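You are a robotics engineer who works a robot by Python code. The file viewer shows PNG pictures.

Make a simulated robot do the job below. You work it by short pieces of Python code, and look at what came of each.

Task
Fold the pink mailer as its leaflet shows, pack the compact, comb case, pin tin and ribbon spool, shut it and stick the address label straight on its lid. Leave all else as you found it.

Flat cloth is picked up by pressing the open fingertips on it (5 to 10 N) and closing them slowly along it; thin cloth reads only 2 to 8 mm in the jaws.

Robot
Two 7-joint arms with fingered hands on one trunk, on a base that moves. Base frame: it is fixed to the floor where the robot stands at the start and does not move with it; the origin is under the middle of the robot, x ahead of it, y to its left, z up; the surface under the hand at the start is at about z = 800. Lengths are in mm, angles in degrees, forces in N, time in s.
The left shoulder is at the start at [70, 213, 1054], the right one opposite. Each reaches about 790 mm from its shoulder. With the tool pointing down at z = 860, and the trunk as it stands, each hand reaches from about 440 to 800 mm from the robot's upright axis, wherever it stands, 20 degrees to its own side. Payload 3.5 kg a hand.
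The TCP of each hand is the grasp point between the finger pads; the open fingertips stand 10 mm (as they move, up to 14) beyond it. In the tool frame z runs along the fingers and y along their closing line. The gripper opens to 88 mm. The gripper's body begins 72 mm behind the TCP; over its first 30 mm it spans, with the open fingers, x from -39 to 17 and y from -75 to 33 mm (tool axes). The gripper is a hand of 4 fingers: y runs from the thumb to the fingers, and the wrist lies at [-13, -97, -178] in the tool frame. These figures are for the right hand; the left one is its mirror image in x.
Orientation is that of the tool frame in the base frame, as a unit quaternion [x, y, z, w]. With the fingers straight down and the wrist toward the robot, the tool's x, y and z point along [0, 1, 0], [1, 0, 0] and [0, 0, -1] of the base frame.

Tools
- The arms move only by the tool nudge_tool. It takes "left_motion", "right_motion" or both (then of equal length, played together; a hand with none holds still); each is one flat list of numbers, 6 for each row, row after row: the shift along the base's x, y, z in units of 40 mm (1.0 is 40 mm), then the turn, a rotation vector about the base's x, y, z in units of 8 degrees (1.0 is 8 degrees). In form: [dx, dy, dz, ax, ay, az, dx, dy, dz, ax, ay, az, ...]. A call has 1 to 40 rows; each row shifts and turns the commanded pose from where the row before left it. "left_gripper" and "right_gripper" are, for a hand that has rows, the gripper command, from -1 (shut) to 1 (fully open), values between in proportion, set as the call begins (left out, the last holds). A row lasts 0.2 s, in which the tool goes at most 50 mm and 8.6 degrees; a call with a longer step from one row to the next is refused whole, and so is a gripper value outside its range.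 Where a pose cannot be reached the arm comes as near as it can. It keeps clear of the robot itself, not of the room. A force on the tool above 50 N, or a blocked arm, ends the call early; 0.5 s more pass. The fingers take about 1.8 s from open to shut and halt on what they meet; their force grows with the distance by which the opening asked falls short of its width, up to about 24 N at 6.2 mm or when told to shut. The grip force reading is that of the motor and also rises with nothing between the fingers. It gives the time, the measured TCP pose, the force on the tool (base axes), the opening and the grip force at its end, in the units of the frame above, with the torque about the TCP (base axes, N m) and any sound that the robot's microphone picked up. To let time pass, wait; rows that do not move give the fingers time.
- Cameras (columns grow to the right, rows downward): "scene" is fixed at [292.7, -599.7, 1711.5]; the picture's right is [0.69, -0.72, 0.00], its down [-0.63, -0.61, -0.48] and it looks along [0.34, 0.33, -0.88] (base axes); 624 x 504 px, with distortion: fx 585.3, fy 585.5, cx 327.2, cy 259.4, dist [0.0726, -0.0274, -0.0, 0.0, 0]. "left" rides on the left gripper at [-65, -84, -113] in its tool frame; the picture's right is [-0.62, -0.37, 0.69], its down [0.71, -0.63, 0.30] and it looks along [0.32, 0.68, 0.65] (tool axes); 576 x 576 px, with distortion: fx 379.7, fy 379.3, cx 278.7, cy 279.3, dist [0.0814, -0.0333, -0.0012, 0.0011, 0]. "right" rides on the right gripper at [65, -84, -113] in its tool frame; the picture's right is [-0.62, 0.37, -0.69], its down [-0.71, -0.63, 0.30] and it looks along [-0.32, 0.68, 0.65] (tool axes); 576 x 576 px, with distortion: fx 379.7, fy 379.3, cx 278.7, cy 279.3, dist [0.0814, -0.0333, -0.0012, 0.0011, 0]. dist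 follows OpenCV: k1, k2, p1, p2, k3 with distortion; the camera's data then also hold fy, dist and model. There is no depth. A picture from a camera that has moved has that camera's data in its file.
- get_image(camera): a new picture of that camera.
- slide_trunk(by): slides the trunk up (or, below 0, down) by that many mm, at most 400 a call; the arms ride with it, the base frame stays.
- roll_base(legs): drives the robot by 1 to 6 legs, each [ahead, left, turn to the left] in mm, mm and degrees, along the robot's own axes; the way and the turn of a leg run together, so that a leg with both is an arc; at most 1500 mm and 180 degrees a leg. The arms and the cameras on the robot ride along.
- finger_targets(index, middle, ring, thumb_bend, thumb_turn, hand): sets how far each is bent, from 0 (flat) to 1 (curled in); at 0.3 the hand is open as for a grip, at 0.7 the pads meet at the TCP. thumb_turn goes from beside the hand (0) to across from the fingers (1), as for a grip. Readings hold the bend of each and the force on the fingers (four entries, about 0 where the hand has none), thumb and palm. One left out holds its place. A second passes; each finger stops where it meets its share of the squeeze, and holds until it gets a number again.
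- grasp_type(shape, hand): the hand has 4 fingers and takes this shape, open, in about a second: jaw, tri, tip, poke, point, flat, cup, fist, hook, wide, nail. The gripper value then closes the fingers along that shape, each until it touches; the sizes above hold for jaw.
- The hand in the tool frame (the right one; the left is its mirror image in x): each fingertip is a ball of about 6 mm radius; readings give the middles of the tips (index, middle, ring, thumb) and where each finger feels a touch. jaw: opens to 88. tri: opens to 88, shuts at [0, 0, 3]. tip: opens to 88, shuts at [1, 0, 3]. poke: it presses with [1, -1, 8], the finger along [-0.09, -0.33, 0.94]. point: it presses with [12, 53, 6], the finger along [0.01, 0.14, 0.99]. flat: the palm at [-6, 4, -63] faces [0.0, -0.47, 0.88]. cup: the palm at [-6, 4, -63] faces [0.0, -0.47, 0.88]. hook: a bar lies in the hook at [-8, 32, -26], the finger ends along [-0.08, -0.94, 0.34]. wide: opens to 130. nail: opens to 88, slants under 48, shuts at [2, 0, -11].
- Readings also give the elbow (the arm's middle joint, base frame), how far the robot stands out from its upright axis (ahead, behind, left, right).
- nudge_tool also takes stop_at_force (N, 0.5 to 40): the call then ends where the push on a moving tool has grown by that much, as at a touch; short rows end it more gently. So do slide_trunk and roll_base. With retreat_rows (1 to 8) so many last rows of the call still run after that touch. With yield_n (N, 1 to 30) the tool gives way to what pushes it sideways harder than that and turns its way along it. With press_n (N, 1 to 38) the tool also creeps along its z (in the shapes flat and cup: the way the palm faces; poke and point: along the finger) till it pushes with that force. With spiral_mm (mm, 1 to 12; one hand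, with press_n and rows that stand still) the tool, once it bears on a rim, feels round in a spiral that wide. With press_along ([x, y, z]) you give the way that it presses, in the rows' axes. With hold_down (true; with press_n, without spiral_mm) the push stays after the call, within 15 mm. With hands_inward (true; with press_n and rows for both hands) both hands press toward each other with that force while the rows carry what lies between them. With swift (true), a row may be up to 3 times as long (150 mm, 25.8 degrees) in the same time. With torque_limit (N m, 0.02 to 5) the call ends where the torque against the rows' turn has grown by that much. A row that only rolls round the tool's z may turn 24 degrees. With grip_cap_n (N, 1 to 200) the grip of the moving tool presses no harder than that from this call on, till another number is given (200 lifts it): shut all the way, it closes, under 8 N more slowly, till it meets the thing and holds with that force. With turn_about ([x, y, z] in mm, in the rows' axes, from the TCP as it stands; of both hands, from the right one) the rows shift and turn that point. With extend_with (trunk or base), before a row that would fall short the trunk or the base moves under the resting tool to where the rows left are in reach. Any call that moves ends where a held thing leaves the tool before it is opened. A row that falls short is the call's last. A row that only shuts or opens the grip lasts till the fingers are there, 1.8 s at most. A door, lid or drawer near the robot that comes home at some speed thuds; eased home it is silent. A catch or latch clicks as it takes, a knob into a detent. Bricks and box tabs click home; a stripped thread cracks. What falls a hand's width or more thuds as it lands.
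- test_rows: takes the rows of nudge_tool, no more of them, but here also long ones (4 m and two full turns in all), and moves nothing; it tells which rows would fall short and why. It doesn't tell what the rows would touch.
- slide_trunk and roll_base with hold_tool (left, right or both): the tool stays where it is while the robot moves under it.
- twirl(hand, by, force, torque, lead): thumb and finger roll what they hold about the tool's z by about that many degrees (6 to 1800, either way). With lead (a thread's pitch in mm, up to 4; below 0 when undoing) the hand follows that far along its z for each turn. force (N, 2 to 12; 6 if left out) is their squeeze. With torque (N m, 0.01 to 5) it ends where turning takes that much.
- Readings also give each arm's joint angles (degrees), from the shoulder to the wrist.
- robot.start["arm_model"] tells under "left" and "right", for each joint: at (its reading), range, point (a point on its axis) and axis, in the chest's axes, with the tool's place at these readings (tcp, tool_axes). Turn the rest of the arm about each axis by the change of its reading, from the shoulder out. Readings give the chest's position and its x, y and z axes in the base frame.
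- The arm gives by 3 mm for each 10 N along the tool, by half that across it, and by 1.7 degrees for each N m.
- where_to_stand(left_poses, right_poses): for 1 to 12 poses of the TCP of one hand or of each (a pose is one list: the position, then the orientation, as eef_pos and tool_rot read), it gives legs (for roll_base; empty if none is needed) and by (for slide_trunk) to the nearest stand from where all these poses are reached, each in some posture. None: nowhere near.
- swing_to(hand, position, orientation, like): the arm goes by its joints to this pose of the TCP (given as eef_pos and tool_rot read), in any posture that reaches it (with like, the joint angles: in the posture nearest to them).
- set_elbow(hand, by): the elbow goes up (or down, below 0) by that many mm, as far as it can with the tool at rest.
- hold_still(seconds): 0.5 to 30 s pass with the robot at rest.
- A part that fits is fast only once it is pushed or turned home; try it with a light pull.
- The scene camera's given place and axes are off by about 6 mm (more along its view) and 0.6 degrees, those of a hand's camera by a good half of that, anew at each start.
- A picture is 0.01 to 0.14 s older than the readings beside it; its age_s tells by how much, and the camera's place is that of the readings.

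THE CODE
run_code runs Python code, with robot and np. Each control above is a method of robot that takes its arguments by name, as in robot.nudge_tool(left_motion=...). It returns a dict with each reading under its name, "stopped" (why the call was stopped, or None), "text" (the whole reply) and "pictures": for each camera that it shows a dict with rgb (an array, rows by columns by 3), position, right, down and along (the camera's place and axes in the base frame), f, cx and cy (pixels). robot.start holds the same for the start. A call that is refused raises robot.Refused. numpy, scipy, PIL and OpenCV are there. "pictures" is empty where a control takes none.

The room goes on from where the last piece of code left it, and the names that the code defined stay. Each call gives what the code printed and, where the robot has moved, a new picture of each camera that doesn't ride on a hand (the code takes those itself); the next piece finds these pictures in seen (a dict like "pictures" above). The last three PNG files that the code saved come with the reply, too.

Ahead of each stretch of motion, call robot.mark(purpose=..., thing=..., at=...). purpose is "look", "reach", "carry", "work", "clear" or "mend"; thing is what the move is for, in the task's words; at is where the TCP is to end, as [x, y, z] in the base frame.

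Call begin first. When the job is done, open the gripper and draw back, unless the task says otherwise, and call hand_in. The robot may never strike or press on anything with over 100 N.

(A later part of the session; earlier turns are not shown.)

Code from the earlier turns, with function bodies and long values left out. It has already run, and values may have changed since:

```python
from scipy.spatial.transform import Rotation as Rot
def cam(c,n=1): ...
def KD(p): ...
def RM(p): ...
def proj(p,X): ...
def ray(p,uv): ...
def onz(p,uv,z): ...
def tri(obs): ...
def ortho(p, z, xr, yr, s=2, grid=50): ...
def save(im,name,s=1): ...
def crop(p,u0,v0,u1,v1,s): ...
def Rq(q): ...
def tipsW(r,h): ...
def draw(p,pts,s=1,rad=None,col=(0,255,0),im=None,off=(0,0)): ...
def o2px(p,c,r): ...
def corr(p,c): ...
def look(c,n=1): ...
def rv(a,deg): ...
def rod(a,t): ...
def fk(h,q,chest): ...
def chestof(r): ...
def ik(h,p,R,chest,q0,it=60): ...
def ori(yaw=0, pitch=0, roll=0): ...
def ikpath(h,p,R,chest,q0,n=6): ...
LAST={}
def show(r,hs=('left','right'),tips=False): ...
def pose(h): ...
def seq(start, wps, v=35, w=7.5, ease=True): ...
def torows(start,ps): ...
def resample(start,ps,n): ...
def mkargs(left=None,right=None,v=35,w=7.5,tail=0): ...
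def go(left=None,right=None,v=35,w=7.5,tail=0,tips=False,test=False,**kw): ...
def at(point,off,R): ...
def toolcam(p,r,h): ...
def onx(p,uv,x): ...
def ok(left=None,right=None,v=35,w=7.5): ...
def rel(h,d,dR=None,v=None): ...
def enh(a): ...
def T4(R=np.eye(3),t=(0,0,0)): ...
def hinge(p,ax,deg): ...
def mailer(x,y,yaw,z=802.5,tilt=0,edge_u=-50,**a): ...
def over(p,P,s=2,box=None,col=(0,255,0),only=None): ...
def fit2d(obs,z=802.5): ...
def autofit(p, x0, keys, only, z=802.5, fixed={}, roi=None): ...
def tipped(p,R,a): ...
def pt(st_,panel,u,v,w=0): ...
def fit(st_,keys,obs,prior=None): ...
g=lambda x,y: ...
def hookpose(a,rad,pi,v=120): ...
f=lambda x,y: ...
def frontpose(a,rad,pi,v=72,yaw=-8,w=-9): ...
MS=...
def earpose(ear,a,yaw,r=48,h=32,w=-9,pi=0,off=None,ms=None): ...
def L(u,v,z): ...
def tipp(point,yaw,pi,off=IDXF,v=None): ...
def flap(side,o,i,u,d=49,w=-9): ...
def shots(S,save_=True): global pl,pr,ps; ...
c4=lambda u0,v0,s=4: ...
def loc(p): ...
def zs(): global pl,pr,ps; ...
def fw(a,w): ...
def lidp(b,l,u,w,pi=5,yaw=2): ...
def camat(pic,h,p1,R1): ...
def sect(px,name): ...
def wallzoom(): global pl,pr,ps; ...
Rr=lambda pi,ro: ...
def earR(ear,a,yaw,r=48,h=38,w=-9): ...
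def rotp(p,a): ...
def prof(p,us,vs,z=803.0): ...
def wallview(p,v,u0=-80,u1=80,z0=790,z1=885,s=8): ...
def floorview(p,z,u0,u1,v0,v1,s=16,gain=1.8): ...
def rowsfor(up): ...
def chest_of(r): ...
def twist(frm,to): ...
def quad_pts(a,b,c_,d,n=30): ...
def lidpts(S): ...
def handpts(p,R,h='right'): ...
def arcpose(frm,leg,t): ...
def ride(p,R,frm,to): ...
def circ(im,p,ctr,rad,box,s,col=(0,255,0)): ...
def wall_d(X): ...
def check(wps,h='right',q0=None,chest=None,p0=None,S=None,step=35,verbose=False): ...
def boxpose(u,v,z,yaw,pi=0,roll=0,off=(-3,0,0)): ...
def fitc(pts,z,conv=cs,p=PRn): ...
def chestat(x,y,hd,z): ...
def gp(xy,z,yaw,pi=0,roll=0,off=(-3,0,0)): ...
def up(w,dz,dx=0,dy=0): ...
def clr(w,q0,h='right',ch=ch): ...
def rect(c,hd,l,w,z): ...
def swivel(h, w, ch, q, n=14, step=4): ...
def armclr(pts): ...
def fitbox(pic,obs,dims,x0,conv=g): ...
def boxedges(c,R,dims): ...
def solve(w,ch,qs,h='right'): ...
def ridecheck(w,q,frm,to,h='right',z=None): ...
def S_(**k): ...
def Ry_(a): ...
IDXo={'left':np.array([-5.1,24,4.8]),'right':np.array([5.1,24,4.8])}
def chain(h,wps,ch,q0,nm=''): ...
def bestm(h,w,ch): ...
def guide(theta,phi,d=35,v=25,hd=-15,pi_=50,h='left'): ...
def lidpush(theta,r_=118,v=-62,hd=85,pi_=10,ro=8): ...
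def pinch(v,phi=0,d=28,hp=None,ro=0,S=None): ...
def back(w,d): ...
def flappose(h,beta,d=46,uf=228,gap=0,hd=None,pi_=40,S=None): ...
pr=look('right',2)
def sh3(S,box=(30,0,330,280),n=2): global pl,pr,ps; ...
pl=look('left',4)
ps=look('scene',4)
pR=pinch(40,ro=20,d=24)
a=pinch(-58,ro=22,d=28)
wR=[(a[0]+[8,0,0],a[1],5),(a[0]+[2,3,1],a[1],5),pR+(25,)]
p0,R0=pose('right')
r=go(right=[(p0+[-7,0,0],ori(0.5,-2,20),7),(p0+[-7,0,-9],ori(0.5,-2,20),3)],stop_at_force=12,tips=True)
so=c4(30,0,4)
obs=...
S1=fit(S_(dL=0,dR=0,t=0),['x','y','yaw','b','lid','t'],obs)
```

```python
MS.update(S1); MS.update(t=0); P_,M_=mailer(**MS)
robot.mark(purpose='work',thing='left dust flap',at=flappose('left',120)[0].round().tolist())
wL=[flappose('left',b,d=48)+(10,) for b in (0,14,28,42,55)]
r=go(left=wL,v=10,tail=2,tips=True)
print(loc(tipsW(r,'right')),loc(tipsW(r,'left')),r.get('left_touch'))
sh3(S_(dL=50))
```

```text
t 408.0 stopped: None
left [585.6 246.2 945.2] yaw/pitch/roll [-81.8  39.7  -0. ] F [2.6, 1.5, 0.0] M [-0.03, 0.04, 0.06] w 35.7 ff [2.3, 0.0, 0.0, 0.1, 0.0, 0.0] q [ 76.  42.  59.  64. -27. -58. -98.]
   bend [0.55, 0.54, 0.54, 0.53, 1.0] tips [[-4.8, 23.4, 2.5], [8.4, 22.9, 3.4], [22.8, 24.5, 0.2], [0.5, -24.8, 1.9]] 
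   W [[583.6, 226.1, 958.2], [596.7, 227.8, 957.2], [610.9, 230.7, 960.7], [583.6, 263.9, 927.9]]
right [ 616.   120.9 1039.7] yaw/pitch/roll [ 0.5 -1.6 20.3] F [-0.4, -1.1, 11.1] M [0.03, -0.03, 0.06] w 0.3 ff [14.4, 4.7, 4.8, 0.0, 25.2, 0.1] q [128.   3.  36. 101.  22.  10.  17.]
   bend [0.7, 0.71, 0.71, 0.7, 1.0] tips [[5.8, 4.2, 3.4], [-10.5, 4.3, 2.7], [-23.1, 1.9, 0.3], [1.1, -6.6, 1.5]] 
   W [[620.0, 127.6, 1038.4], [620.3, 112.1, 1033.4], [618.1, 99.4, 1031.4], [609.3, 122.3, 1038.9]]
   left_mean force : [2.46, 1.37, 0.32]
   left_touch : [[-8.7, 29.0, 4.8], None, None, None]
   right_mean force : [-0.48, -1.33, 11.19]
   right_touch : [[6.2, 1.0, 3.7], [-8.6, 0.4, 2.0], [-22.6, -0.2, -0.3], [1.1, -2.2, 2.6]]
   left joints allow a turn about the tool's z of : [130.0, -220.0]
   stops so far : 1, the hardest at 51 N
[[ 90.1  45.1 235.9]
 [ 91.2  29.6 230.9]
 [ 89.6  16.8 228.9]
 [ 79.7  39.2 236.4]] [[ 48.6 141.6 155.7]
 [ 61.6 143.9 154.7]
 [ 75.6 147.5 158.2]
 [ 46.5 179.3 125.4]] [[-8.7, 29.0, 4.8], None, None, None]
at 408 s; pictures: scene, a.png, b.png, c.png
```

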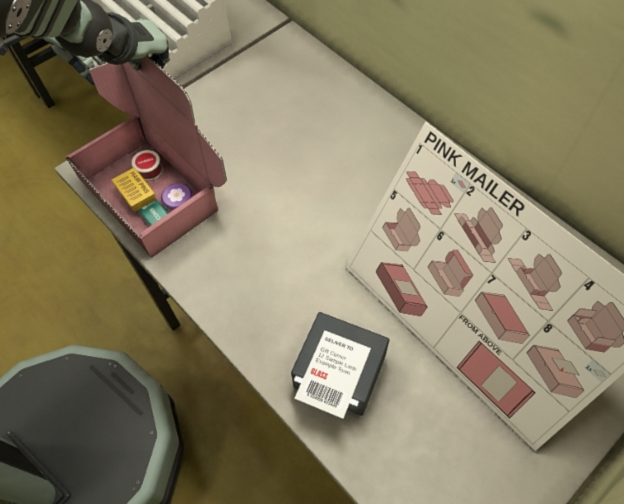

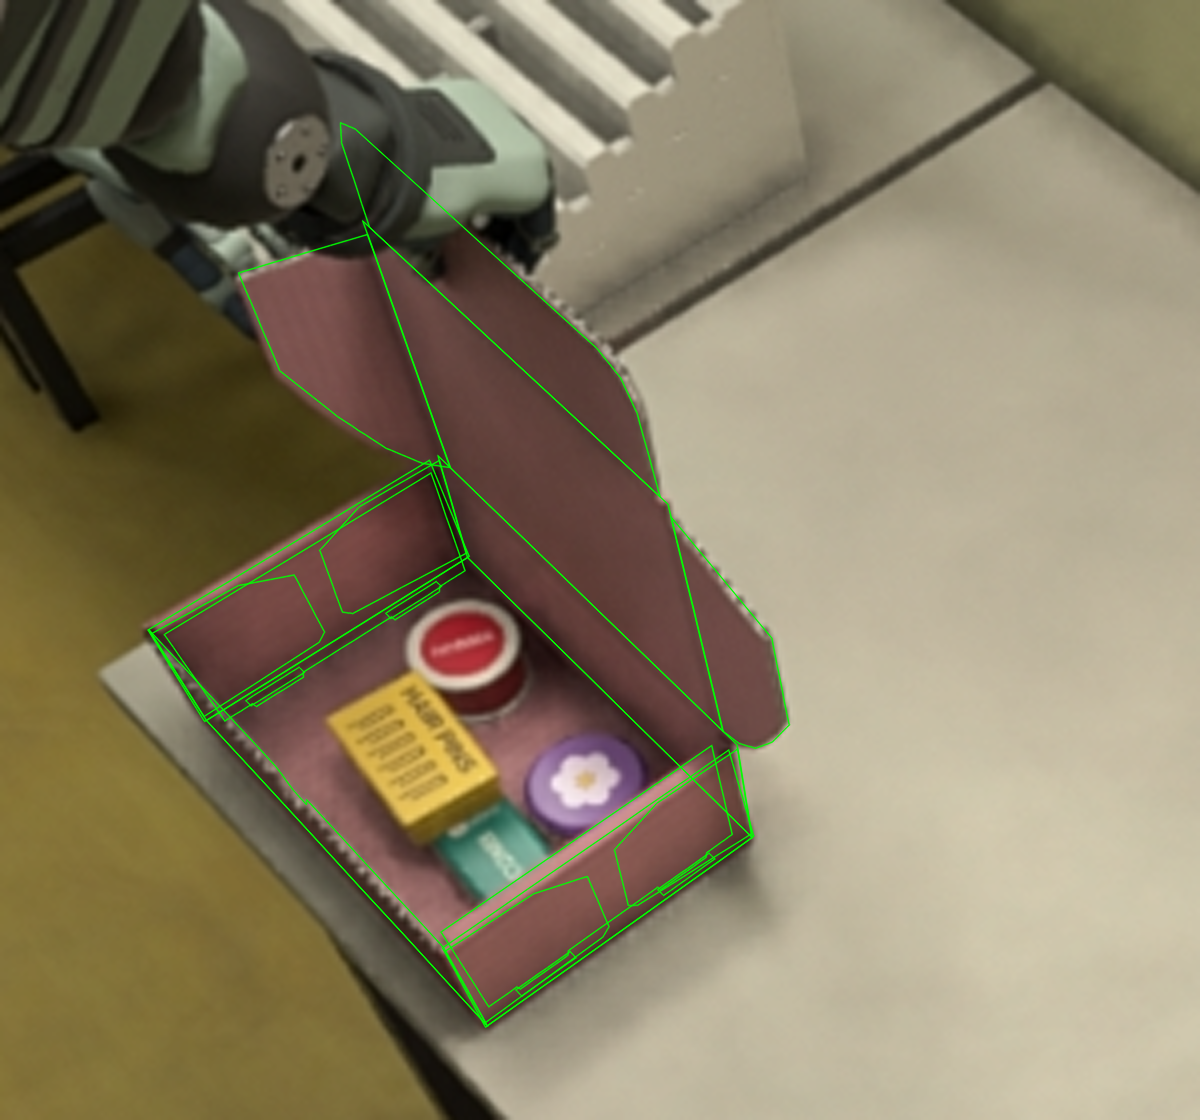

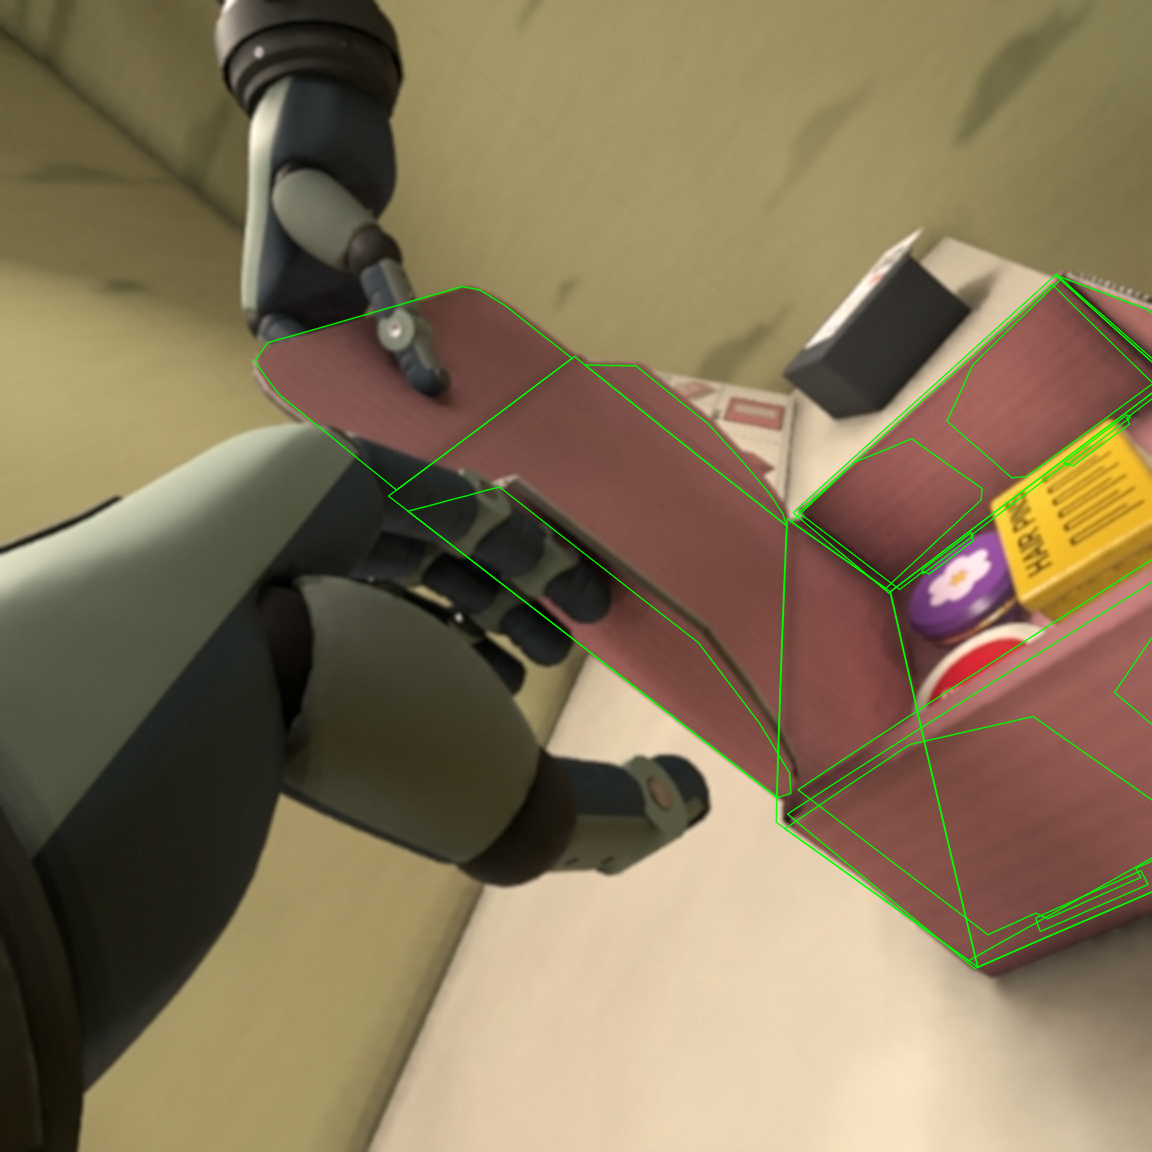

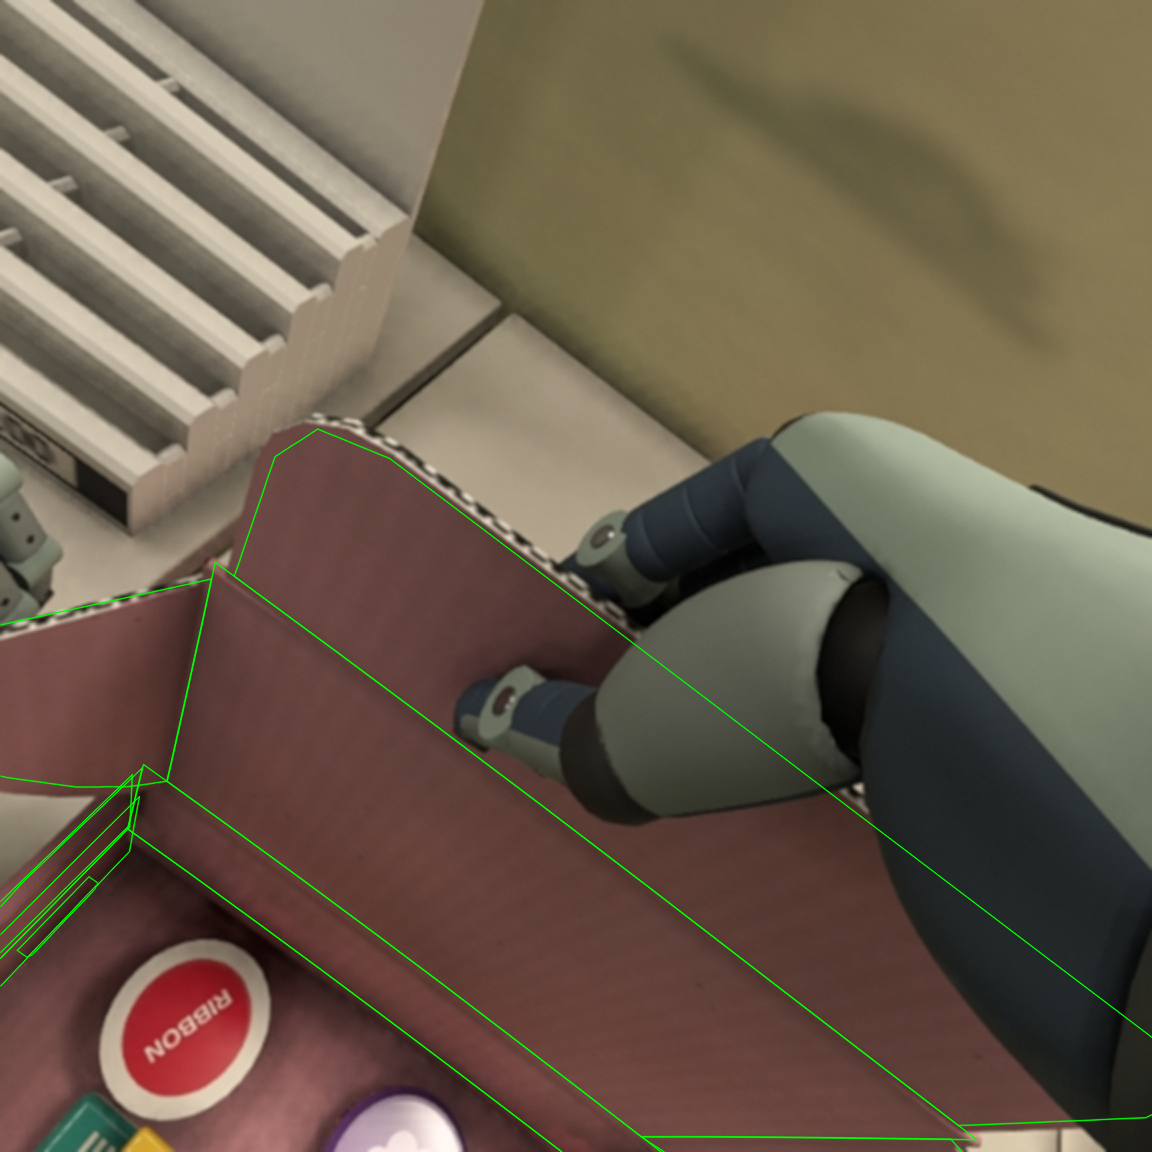

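```python
wL=[flappose('left',b,d=48)+(12,) for b in (68,82,95,107,119)]
r=go(left=wL,v=12,tail=2,tips=True)
print(loc(tipsW(r,'left')),r.get('left_touch'))
sh3(S_(dL=118))
```

```text
t 410.7 stopped: None
left [555.9 192.9 948. ] yaw/pitch/roll [-51.2  40.1  -0.1] F [-0.5, 2.4, -0.8] M [-0.05, 0.0, 0.01] w 35.7 ff [1.4, 0.0, 0.0, 0.0, 0.0, 0.0] q [  78.   52.   54.  104.  -29.   -4. -109.]
   bend [0.54, 0.54, 0.54, 0.53, 1.0] tips [[-5.1, 23.8, 3.1], [8.4, 22.9, 3.4], [22.8, 24.5, 0.2], [0.5, -24.8, 1.9]] 
   W [[564.6, 174.0, 961.0], [574.8, 182.8, 960.1], [585.5, 192.5, 963.6], [545.2, 207.0, 930.6]]
right [ 616.7  120.9 1039.6] yaw/pitch/roll [ 0.6 -1.5 20.4] F [1.5, -2.0, 10.5] M [0.01, -0.03, 0.09] w 0.3 ff [15.0, 4.2, 5.0, 0.0, 24.4, 0.0] q [128.   3.  35. 101.  22.  10.  17.]
   bend [0.7, 0.71, 0.71, 0.7, 1.0] tips [[5.8, 4.2, 3.4], [-9.2, 3.8, 2.8], [-23.1, 1.9, 0.3], [1.6, -4.5, 1.8]] 
   W [[620.7, 127.6, 1038.3], [620.5, 113.3, 1033.7], [618.8, 99.4, 1031.2], [612.1, 122.9, 1038.6]]
   left_mean force : [0.15, 1.62, -0.3]
   left_touch : [[-7.8, 29.9, 5.0], None, None, None]
   right_mean force : [1.14, -1.27, 10.14]
   right_touch : [[5.7, 1.4, 2.8], [-9.2, -0.4, 2.3], [-23.1, -1.3, 0.0], [0.5, -1.9, 1.3]]
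   left joints allow a turn about the tool's z of : [140.0, -80.0]
   stops so far : 1, the hardest at 51 N
[[ 32.3  88.5 158.5]
 [ 42.   97.8 157.6]
 [ 52.2 108.1 161.1]
 [ 11.2 120.5 128.1]] [[-7.8, 29.9, 5.0], None, None, None]
at 411 s; pictures: scene, a.png, b.png, c.png
```

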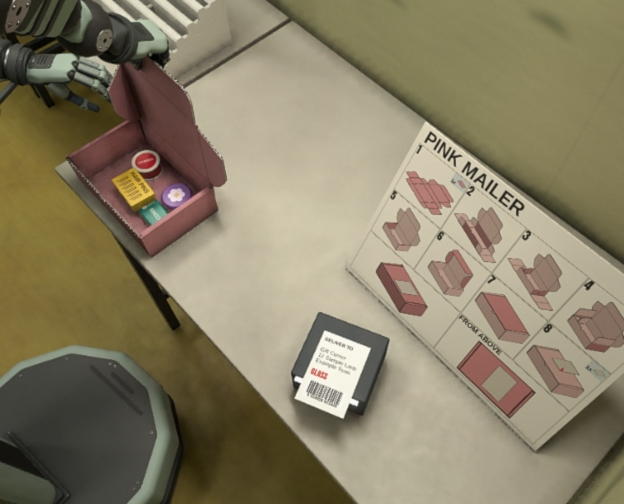

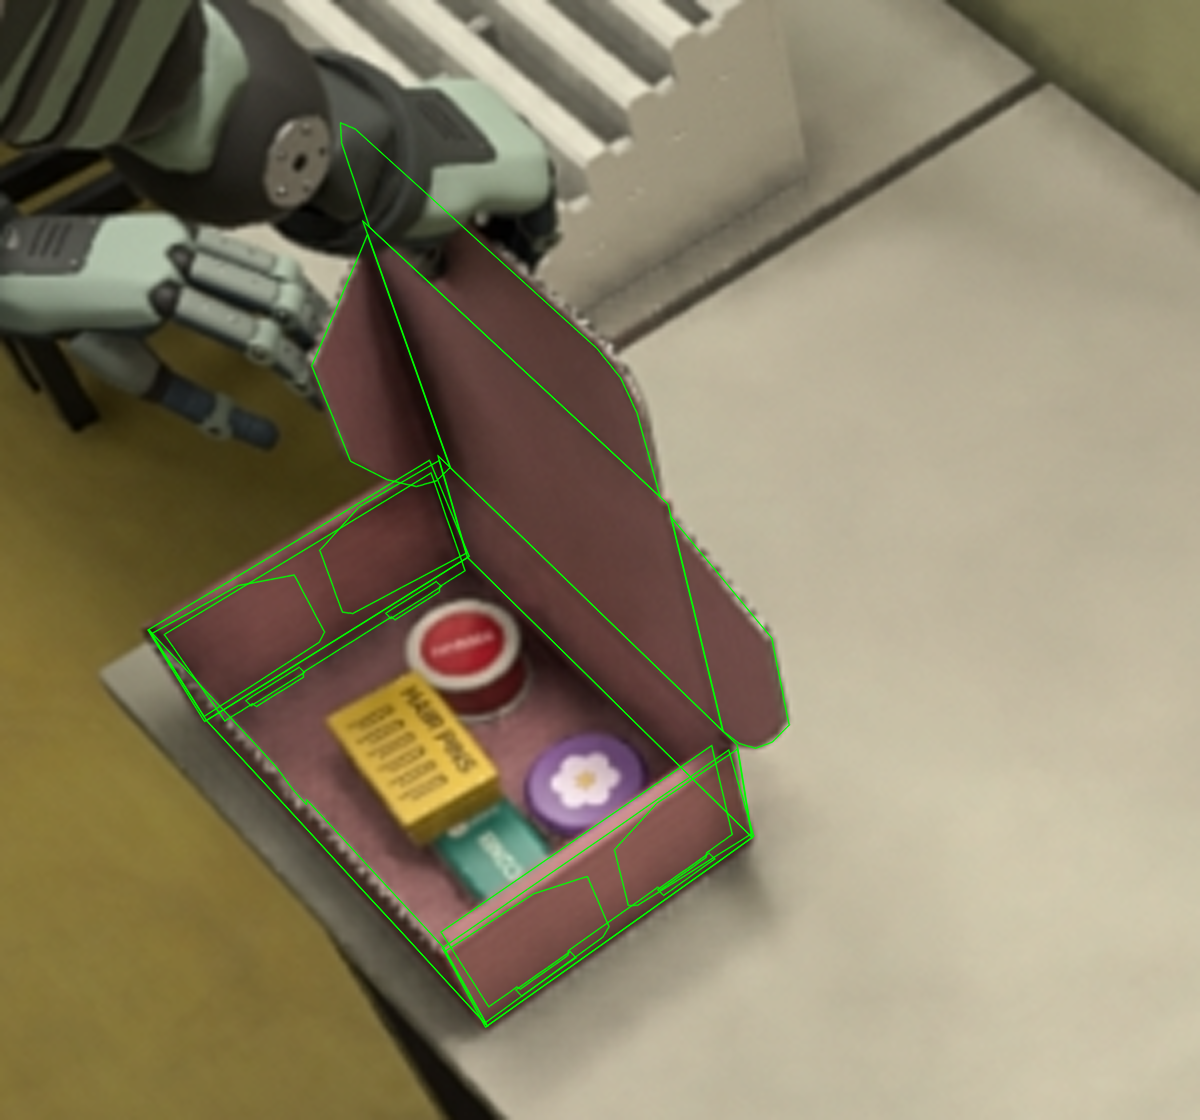

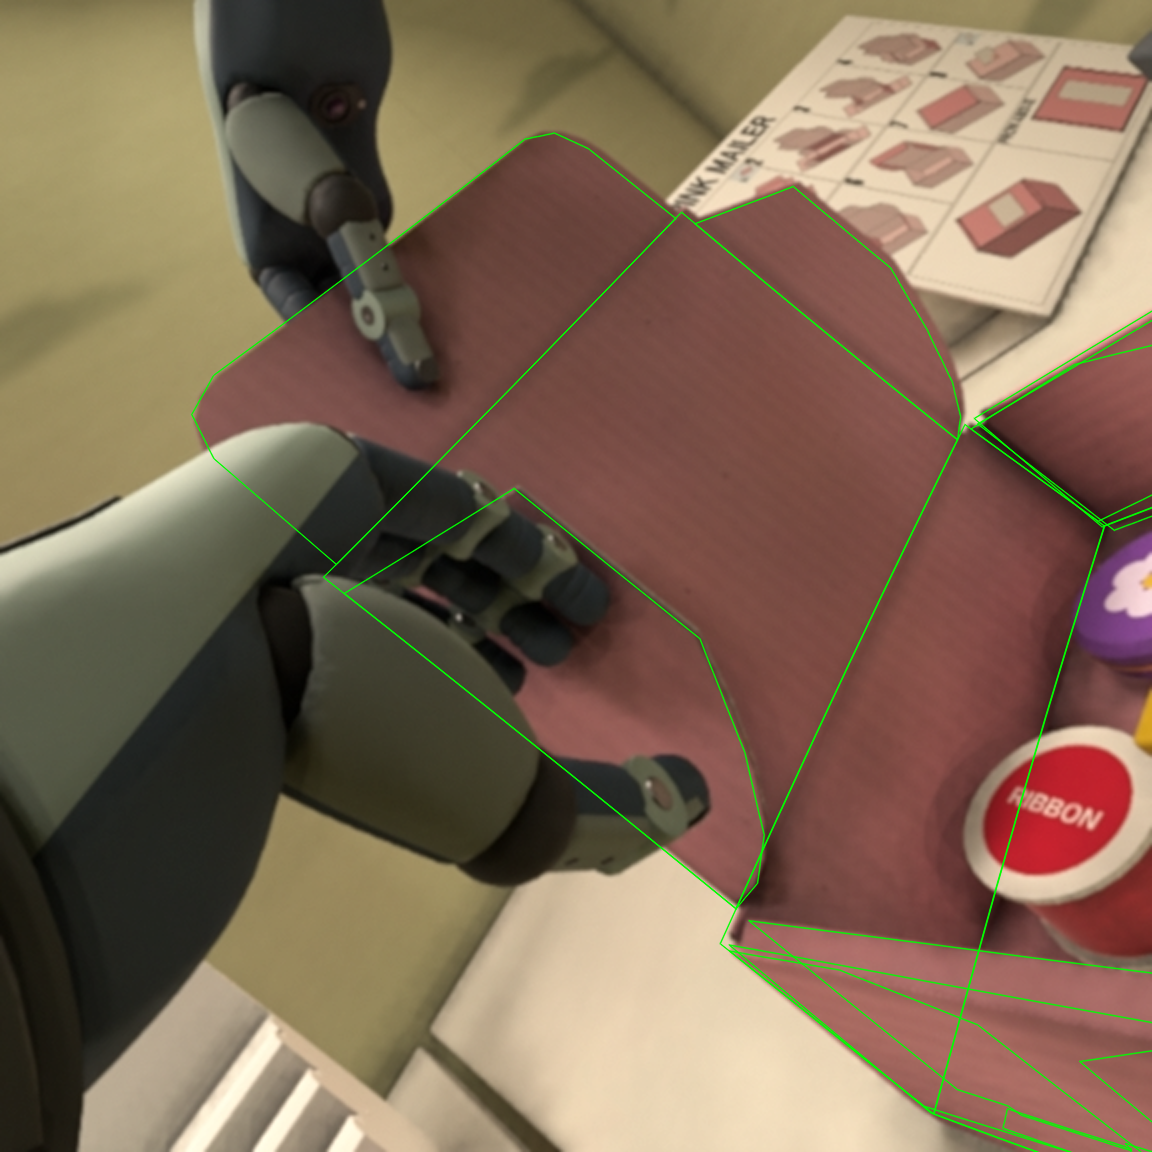

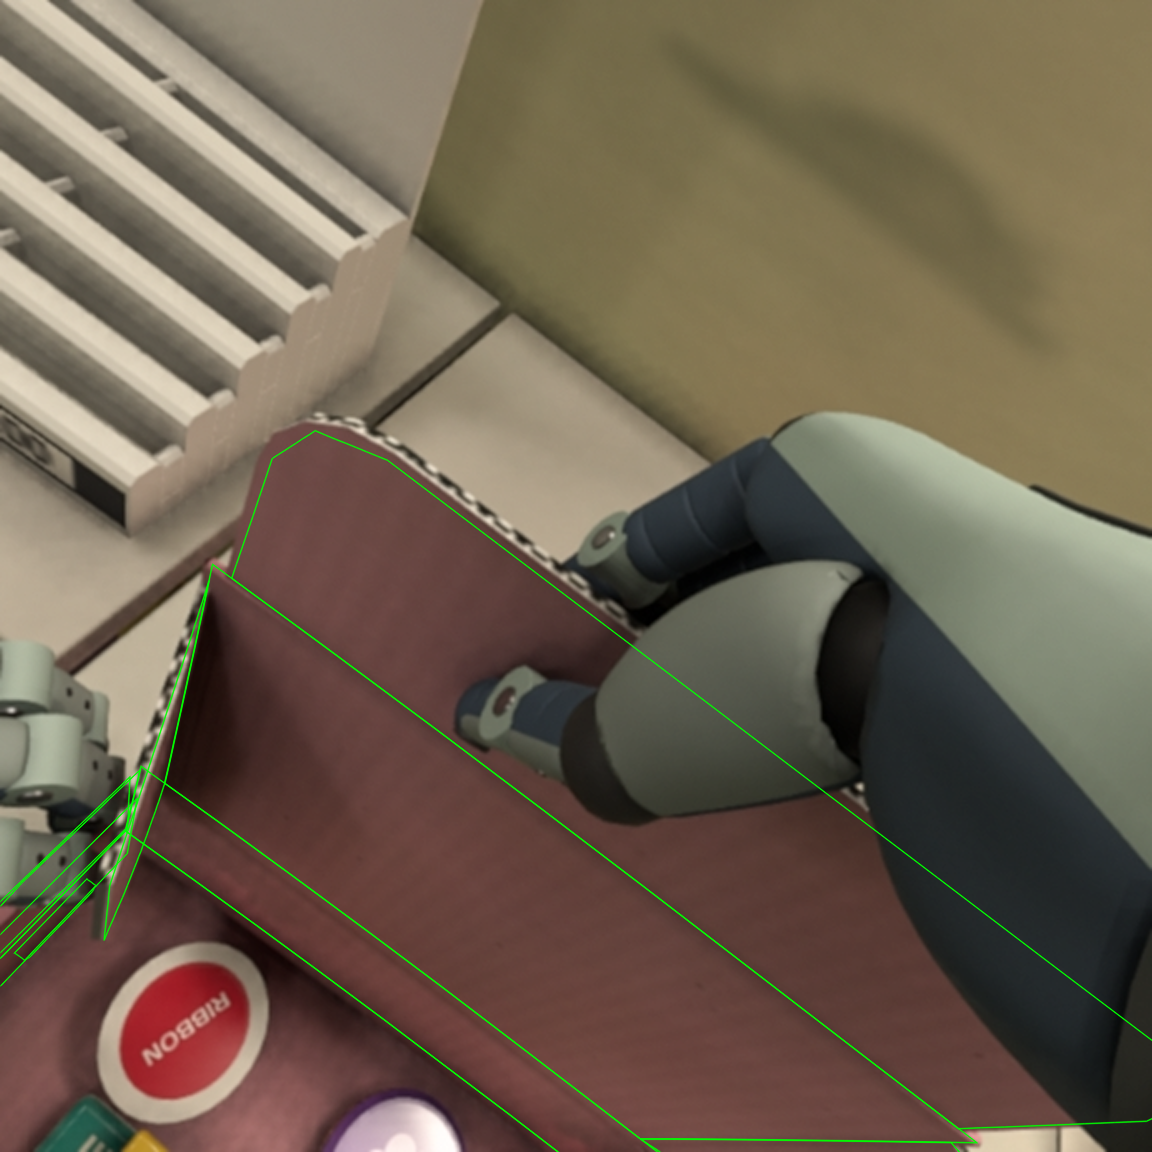

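```python
p0,R0=pose('left')
robot.mark(purpose='clear',thing='left dust flap',at=(p0+[-18,58,22]).round().tolist())
r=go(left=[(p0+[-10,25,2],R0,14),(p0+[-18,58,22],ori(-45,33),25)])
sh3(S_(dL=85))
```

```text
t 412.5 stopped: None
left [539.7 250.4 967.8] yaw/pitch/roll [-44.7  33.2  -0. ] F [0.2, 0.5, -0.4] M [0.01, -0.01, -0.01] w 35.9 ff [0.1, 0.0, 0.0, 0.1, 0.0, 0.0] q [  90.   64.   50.  115.  -17.    2. -106.]
right [ 616.3  120.7 1039.8] yaw/pitch/roll [ 0.6 -1.6 20.5] F [0.8, -1.4, 10.8] M [0.0, -0.02, 0.08] w 0.3 ff [15.1, 4.5, 5.8, 0.1, 25.4, 0.0] q [129.   3.  36. 101.  22.   9.  17.]
   right_touch : [[6.6, 0.2, 3.1], [-8.3, 0.1, 3.1], [-24.2, -0.2, -1.0], [-0.3, -1.5, 1.9]]
   left joints allow a turn about the tool's z of : [150.0, -60.0]
   stops so far : 1, the hardest at 51 N
at 413 s; pictures: scene, a.png, b.png, c.png
```

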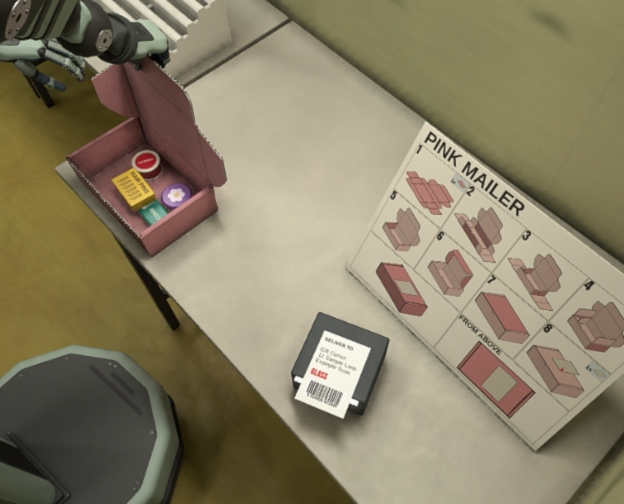

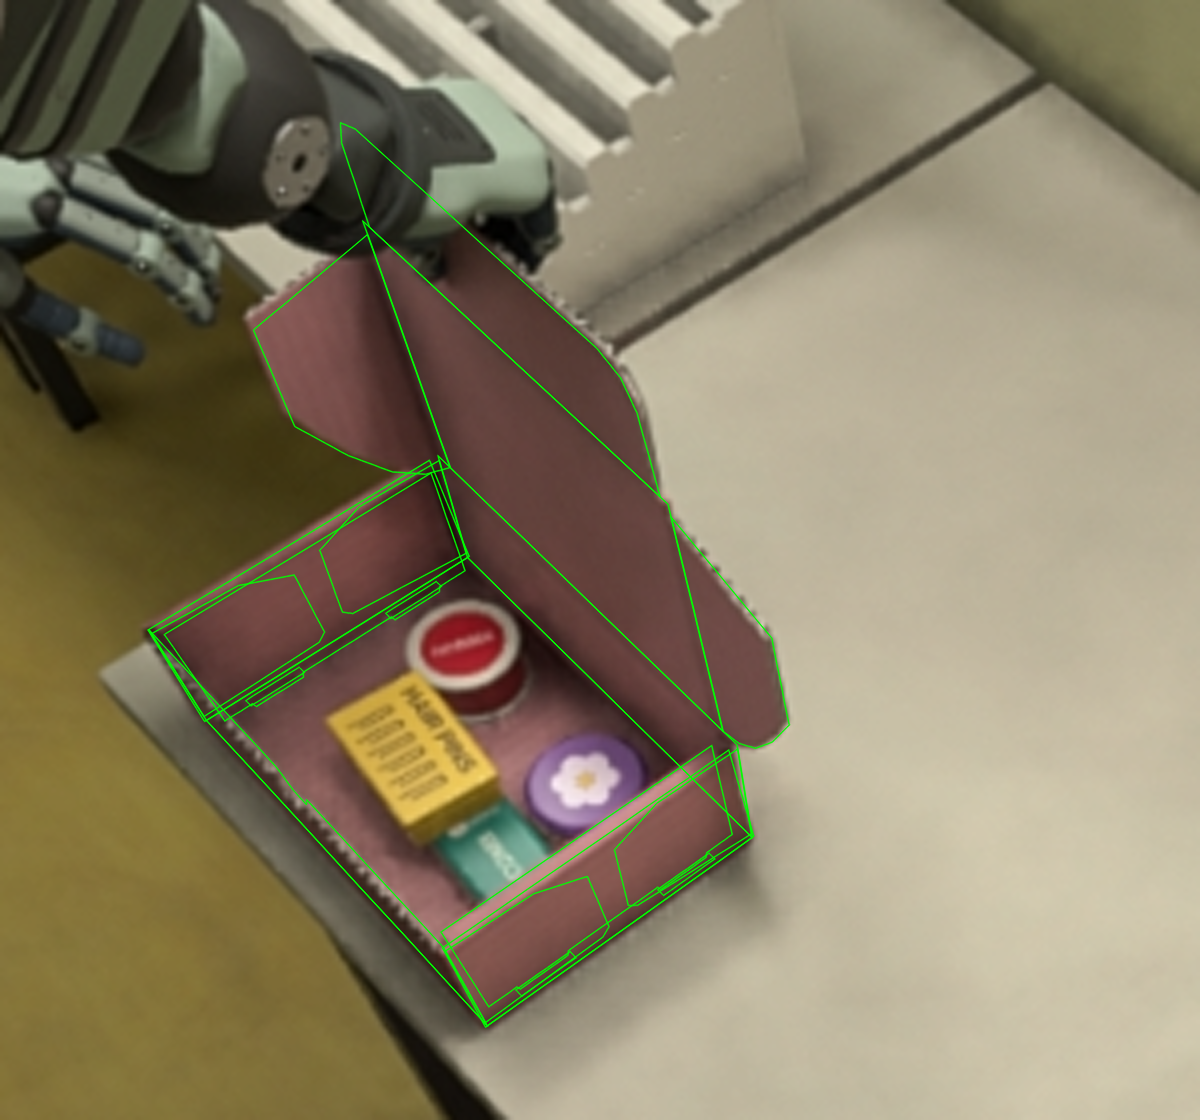

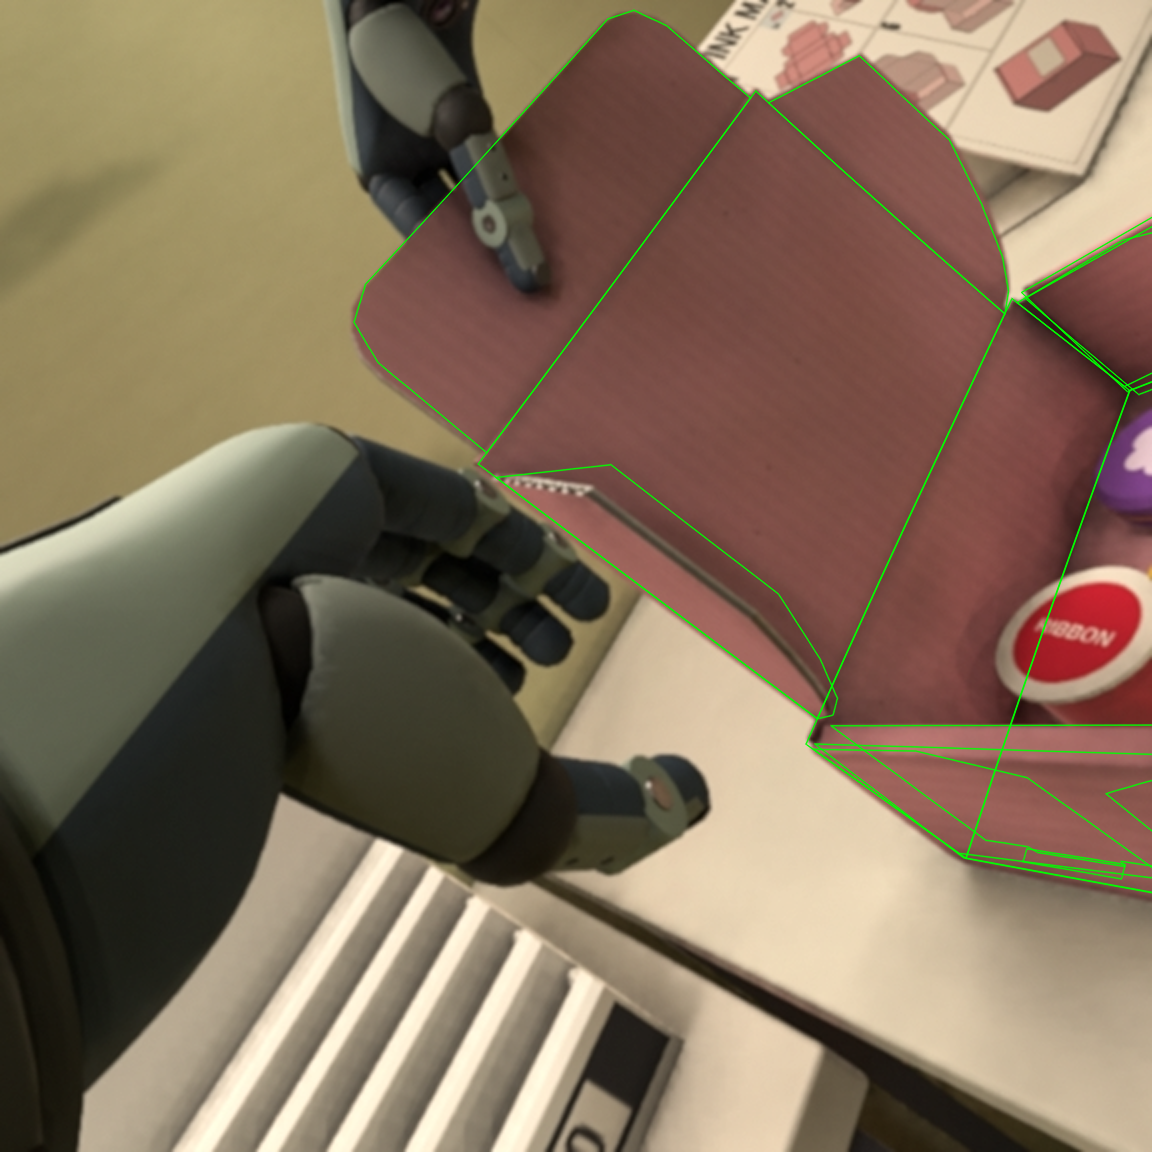

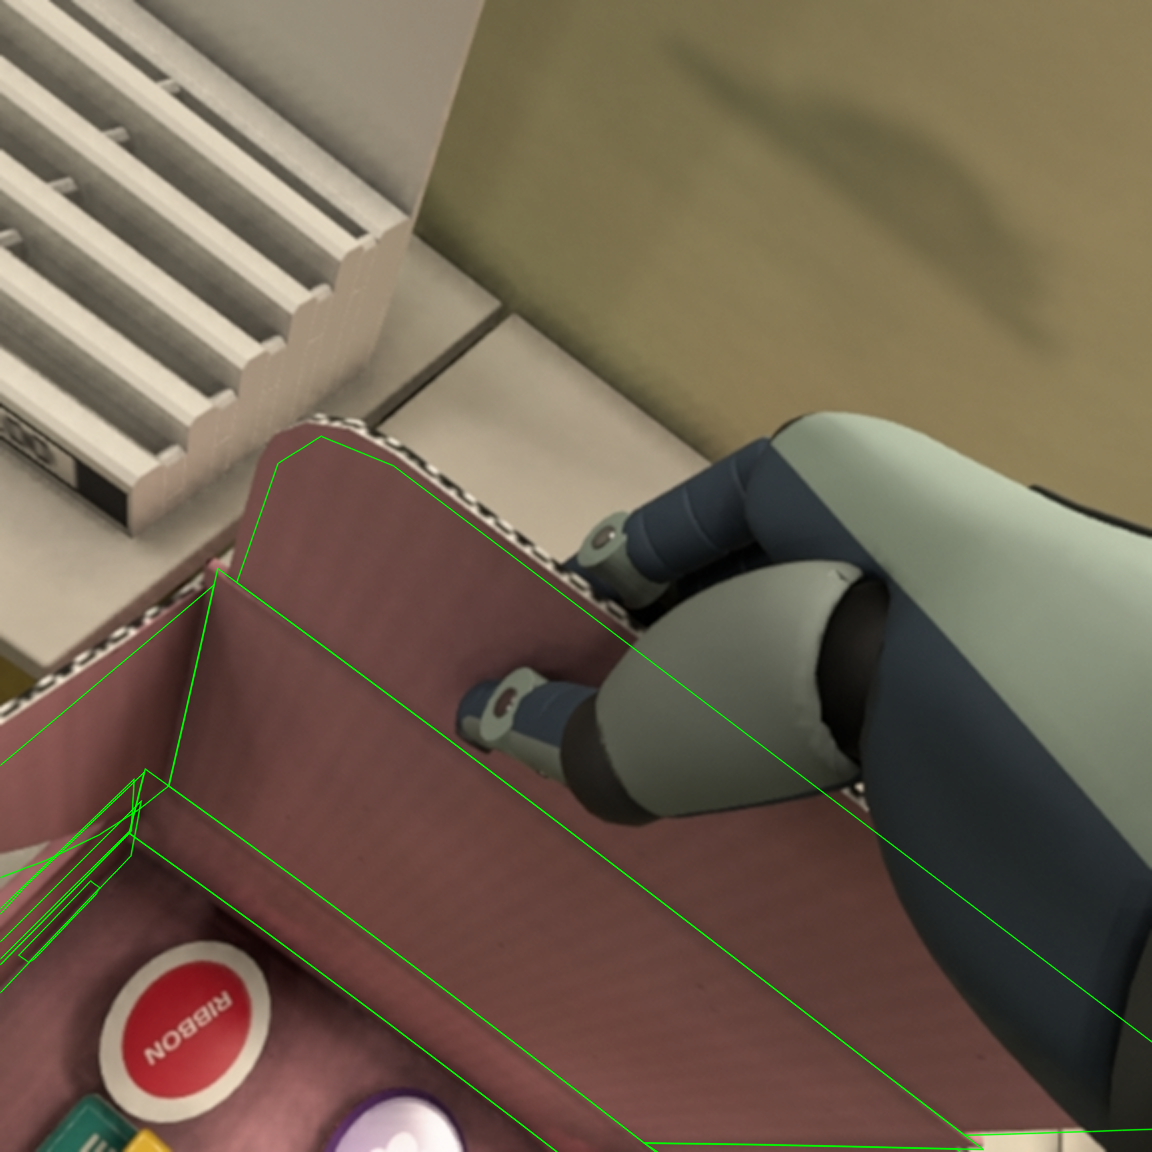

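```python
MS.update(dL=78); Sr=S_(b=86,lid=-0.5)
IDXo['right']=np.array([5.1,21.5,3.5])
pL=pinch(-35,ro=-30,d=33,S=Sr)
fR=flappose('right',0,gap=16,d=48,S=Sr)
p0,R0=pose('right')
wR=[(p0+[5,-8,8],ori(-2,-3,20),6),(p0+[8,-45,52],ori(0,-3,20)),(np.array([615,-60,1085.]),ori(30,12,12)),(np.array([625,-150,1005.]),ori(68,33,3)),up(fR,4,0,-55),fR+(22,)]
wL=[(np.array([545,250,1020.]),ori(-33,22,-8)),(np.array([585,205,1105.]),ori(-14,5,-22)),back(pL,95),back(pL,50),pL+(18,)]
check(wR,S=Sr,step=15); qL=check(wL,h='left',S=Sr,step=15)
a=mkargs(wL,wR,40,8.3); n=len(a['left_motion'])//6; print(n,ok(left=wL,right=wR,v=40,w=8.3))
def play(h,rows):
    p,R=pose(h); out=[]
    for k in np.array(rows).reshape(-1,6):
        p=p+k[:3]*40; R=Rot.from_rotvec(np.radians(k[3:]*8)).as_matrix()@R; out.append((p,R))
    return out
def handgap(a):
    o=[]
    for l,r_ in zip(play('left',a['left_motion']),play('right',a['right_motion'])):
        X,rx=handpts(*l,'left'); Y,ry=handpts(*r_,'right'); o.append(int((np.linalg.norm(X[:,None]-Y[None],axis=2)-rx[:,None]-ry[None]).min()))
    return o
print(handgap(a))
ch=chest_of(LAST); chain('left',[pinch(-35,ph,hp=hp,ro=-30,d=33) for ph,hp in ((30,30),(60,52),(100,80))],ch,qL)
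```

```text
0 [ 621.  113. 1048.] stand hand/arm [390. 426.] lid hand/arm [ 12. 123.] wall 373.0 ikerr 0 q [130.   3.  36.  99.  23.   5.  18.] elbow [ 391. -116. 1416.]
1 [ 624.   76. 1092.] stand hand/arm [366. 412.] lid hand/arm [ 21. 131.] wall 368.0 ikerr 0 q [136.  10.  34. 102.  21.  -0.  12.] elbow [ 370. -154. 1441.]
2 [ 615.  -60. 1085.] stand hand/arm [271. 323.] lid hand/arm [ 37. 158.] wall 366.0 ikerr 0 q [142.  36.  14. 112.  -4.   1. -41.] elbow [ 332. -288. 1421.]
3 [ 625. -150. 1005.] stand hand/arm [164. 186.] lid hand/arm [ 43. 203.] wall 366.0 ikerr 0 q [105.  52.  21.  75. -46. -40. -75.] elbow [ 354. -348. 1269.]
4 [ 630. -145.  947.] stand hand/arm [111. 119.] lid hand/arm [ 30. 210.] wall 371.0 ikerr 0 q [ 66.  45.  63.  40. -56. -67. -71.] elbow [ 365. -309. 1142.]
5 [630. -90. 943.] stand hand/arm [112. 119.] lid hand/arm [ 11. 155.] wall 374.0 ikerr 0 q [ 74.  41.  45.  49. -59. -51. -71.] elbow [ 383. -297. 1163.]
0 [ 545.  250. 1020.] stand hand/arm [538. 713.] lid hand/arm [ 14. 201.] wall 450.0 ikerr 0 q [105.  64.  55. 122.   8.  13. -79.] elbow [ 246.  555. 1267.]
1 [ 585.  205. 1105.] stand hand/arm [514. 668.] lid hand/arm [ 27. 216.] wall 409.0 ikerr 0 q [118.  46.  64. 110.  36.   3. -33.] elbow [ 303.  499. 1341.]
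2 [ 628.   96. 1130.] stand hand/arm [409. 565.] lid hand/arm [ 33. 185.] wall 366.0 ikerr 0 q [116.  24.  70.  91.  42.  -3. -11.] elbow [ 366.  402. 1358.]
3 [ 623.   74. 1092.] stand hand/arm [382. 536.] lid hand/arm [ 40. 148.] wall 367.0 ikerr 0 q [111.  21.  69.  92.  39.   2. -10.] elbow [ 379.  388. 1340.]
4 [ 619.   49. 1048.] stand hand/arm [352. 505.] lid hand/arm [  5. 112.] wall 371.0 ikerr 0 q [106.  17.  68.  91.  36.   8. -10.] elbow [ 393.  369. 1316.]
20 True
[93, 94, 95, 118, 133, 158, 173, 191, 212, 205, 194, 186, 181, 183, 187, 182, 182, 157, 131, 106]
 l [ 593.   50. 1045.] err 0 0 marg 31.0 [101.  23.  54. 113.  -4.  51. -40.] elb [ 387.  403. 1285.]
 l [ 580.   51. 1032.] err 0 0 marg 1.0 [ 89.   8.  30. 105. -83.  56. -98.] elb [ 407.  339. 1217.]
 l [ 575.   51. 1009.] err 0 0 marg 1.0 [  52.   15.   61.   81.  -83.    9. -124.] elb [ 333.  359. 1056.]
at 413 s; pictures: scene
```

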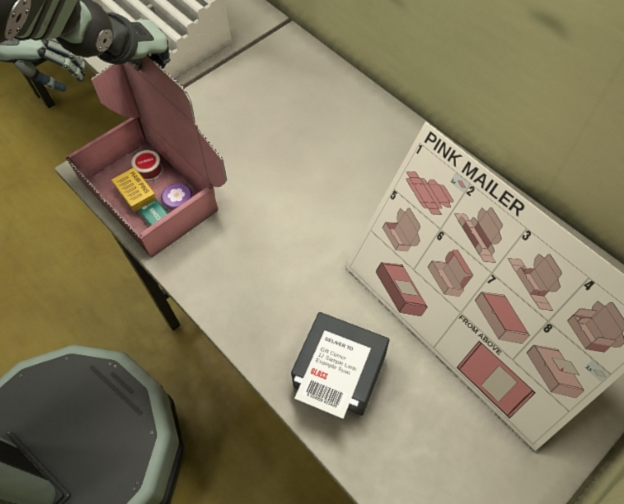

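```python
robot.mark(purpose='clear',thing='mailer lid tuck',at=wR[1][0].round().tolist())
r=robot.nudge_tool(right_motion=[0.05,0,0.1,0,0,0,0,0,0,0,0,0,0,0,0,0,0,0],right_gripper=-0.2); show(r,('right',),tips=True)
if r['right_gripper_width']>10:
    p0,R0=pose('right'); wR[0:2]=[(p0+[3,-14,16],ori(-2,-3,20),14),(p0+[6,-45,52],ori(0,-3,20))]
    robot.mark(purpose='reach',thing='right dust flap',at=fR[0].round().tolist())
    r=go(left=wL,right=wR,v=42,w=8.3,tips=True)
    sh3(Sr)
```

```text
t 413.7 stopped: None
right [ 617.7  121.  1036.8] yaw/pitch/roll [ 0.3 -2.3 20. ] F [0.1, -0.3, 0.2] M [-0.01, 0.01, 0.0] w 22.9 ff [0.1, 0.0, 0.0, 0.0, 0.0, 0.1] q [129.   3.  36. 101.  22.   8.  17.]
   bend [0.59, 0.6, 0.63, 0.6, 1.0] tips [[5.2, 18.6, 3.2], [-9.0, 16.8, 3.1], [-23.4, 13.5, -0.7], [0.4, -18.6, 1.9]] 
   W [[636.1, 127.3, 1034.9], [634.4, 113.9, 1030.2], [631.3, 99.0, 1029.0], [599.0, 121.7, 1035.9]]
   left_mean force : [-0.16, 0.41, 0.09]
   right_mean force : [0.01, -0.04, 0.86]
   right joints allow a turn about the tool's z of : [70.0, -140.0]
   stops so far : 1, the hardest at 51 N
t 419.1 stopped: None
left [ 619.    51.7 1048.9] yaw/pitch/roll [ -0.6  -5.4 -29.8] F [-0.8, 0.3, -0.3] M [-0.01, 0.03, 0.0] w 35.9 ff [0.0, 0.0, 0.0, 0.0, 0.0, 0.0] q [106.  18.  69.  92.  37.   8. -10.]
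   bend [0.54, 0.54, 0.54, 0.53, 1.0] tips [[-5.1, 23.8, 3.1], [8.4, 22.9, 3.4], [22.8, 24.5, 0.2], [0.5, -24.8, 1.9]] 
   W [[642.3, 44.4, 1046.8], [641.5, 56.0, 1039.9], [643.6, 70.0, 1035.4], [594.1, 52.6, 1049.1]]
right [631.1 -89.1 944.6] yaw/pitch/roll [79.  40.3  0. ] F [0.1, 0.5, 0.0] M [-0.01, -0.02, -0.03] w 34.2 ff [0.0, 0.0, 0.0, 0.0, 0.0, 0.0] q [ 76.  42.  43.  52. -59. -50. -73.]
   bend [0.54, 0.54, 0.54, 0.56, 1.0] tips [[4.6, 23.6, 3.1], [-8.8, 22.6, 2.8], [-23.0, 24.3, 0.3], [-0.4, -24.9, 1.8]] 
   W [[630.4, -68.6, 957.5], [643.4, -72.1, 957.1], [657.3, -75.1, 960.1], [628.1, -106.7, 927.1]]
   left joints allow a turn about the tool's z of : [120.0, -70.0]
   right joints allow a turn about the tool's z of : [360.0, -140.0]
   stops so far : 1, the hardest at 51 N
at 419 s; pictures: scene, a.png, b.png, c.png
```

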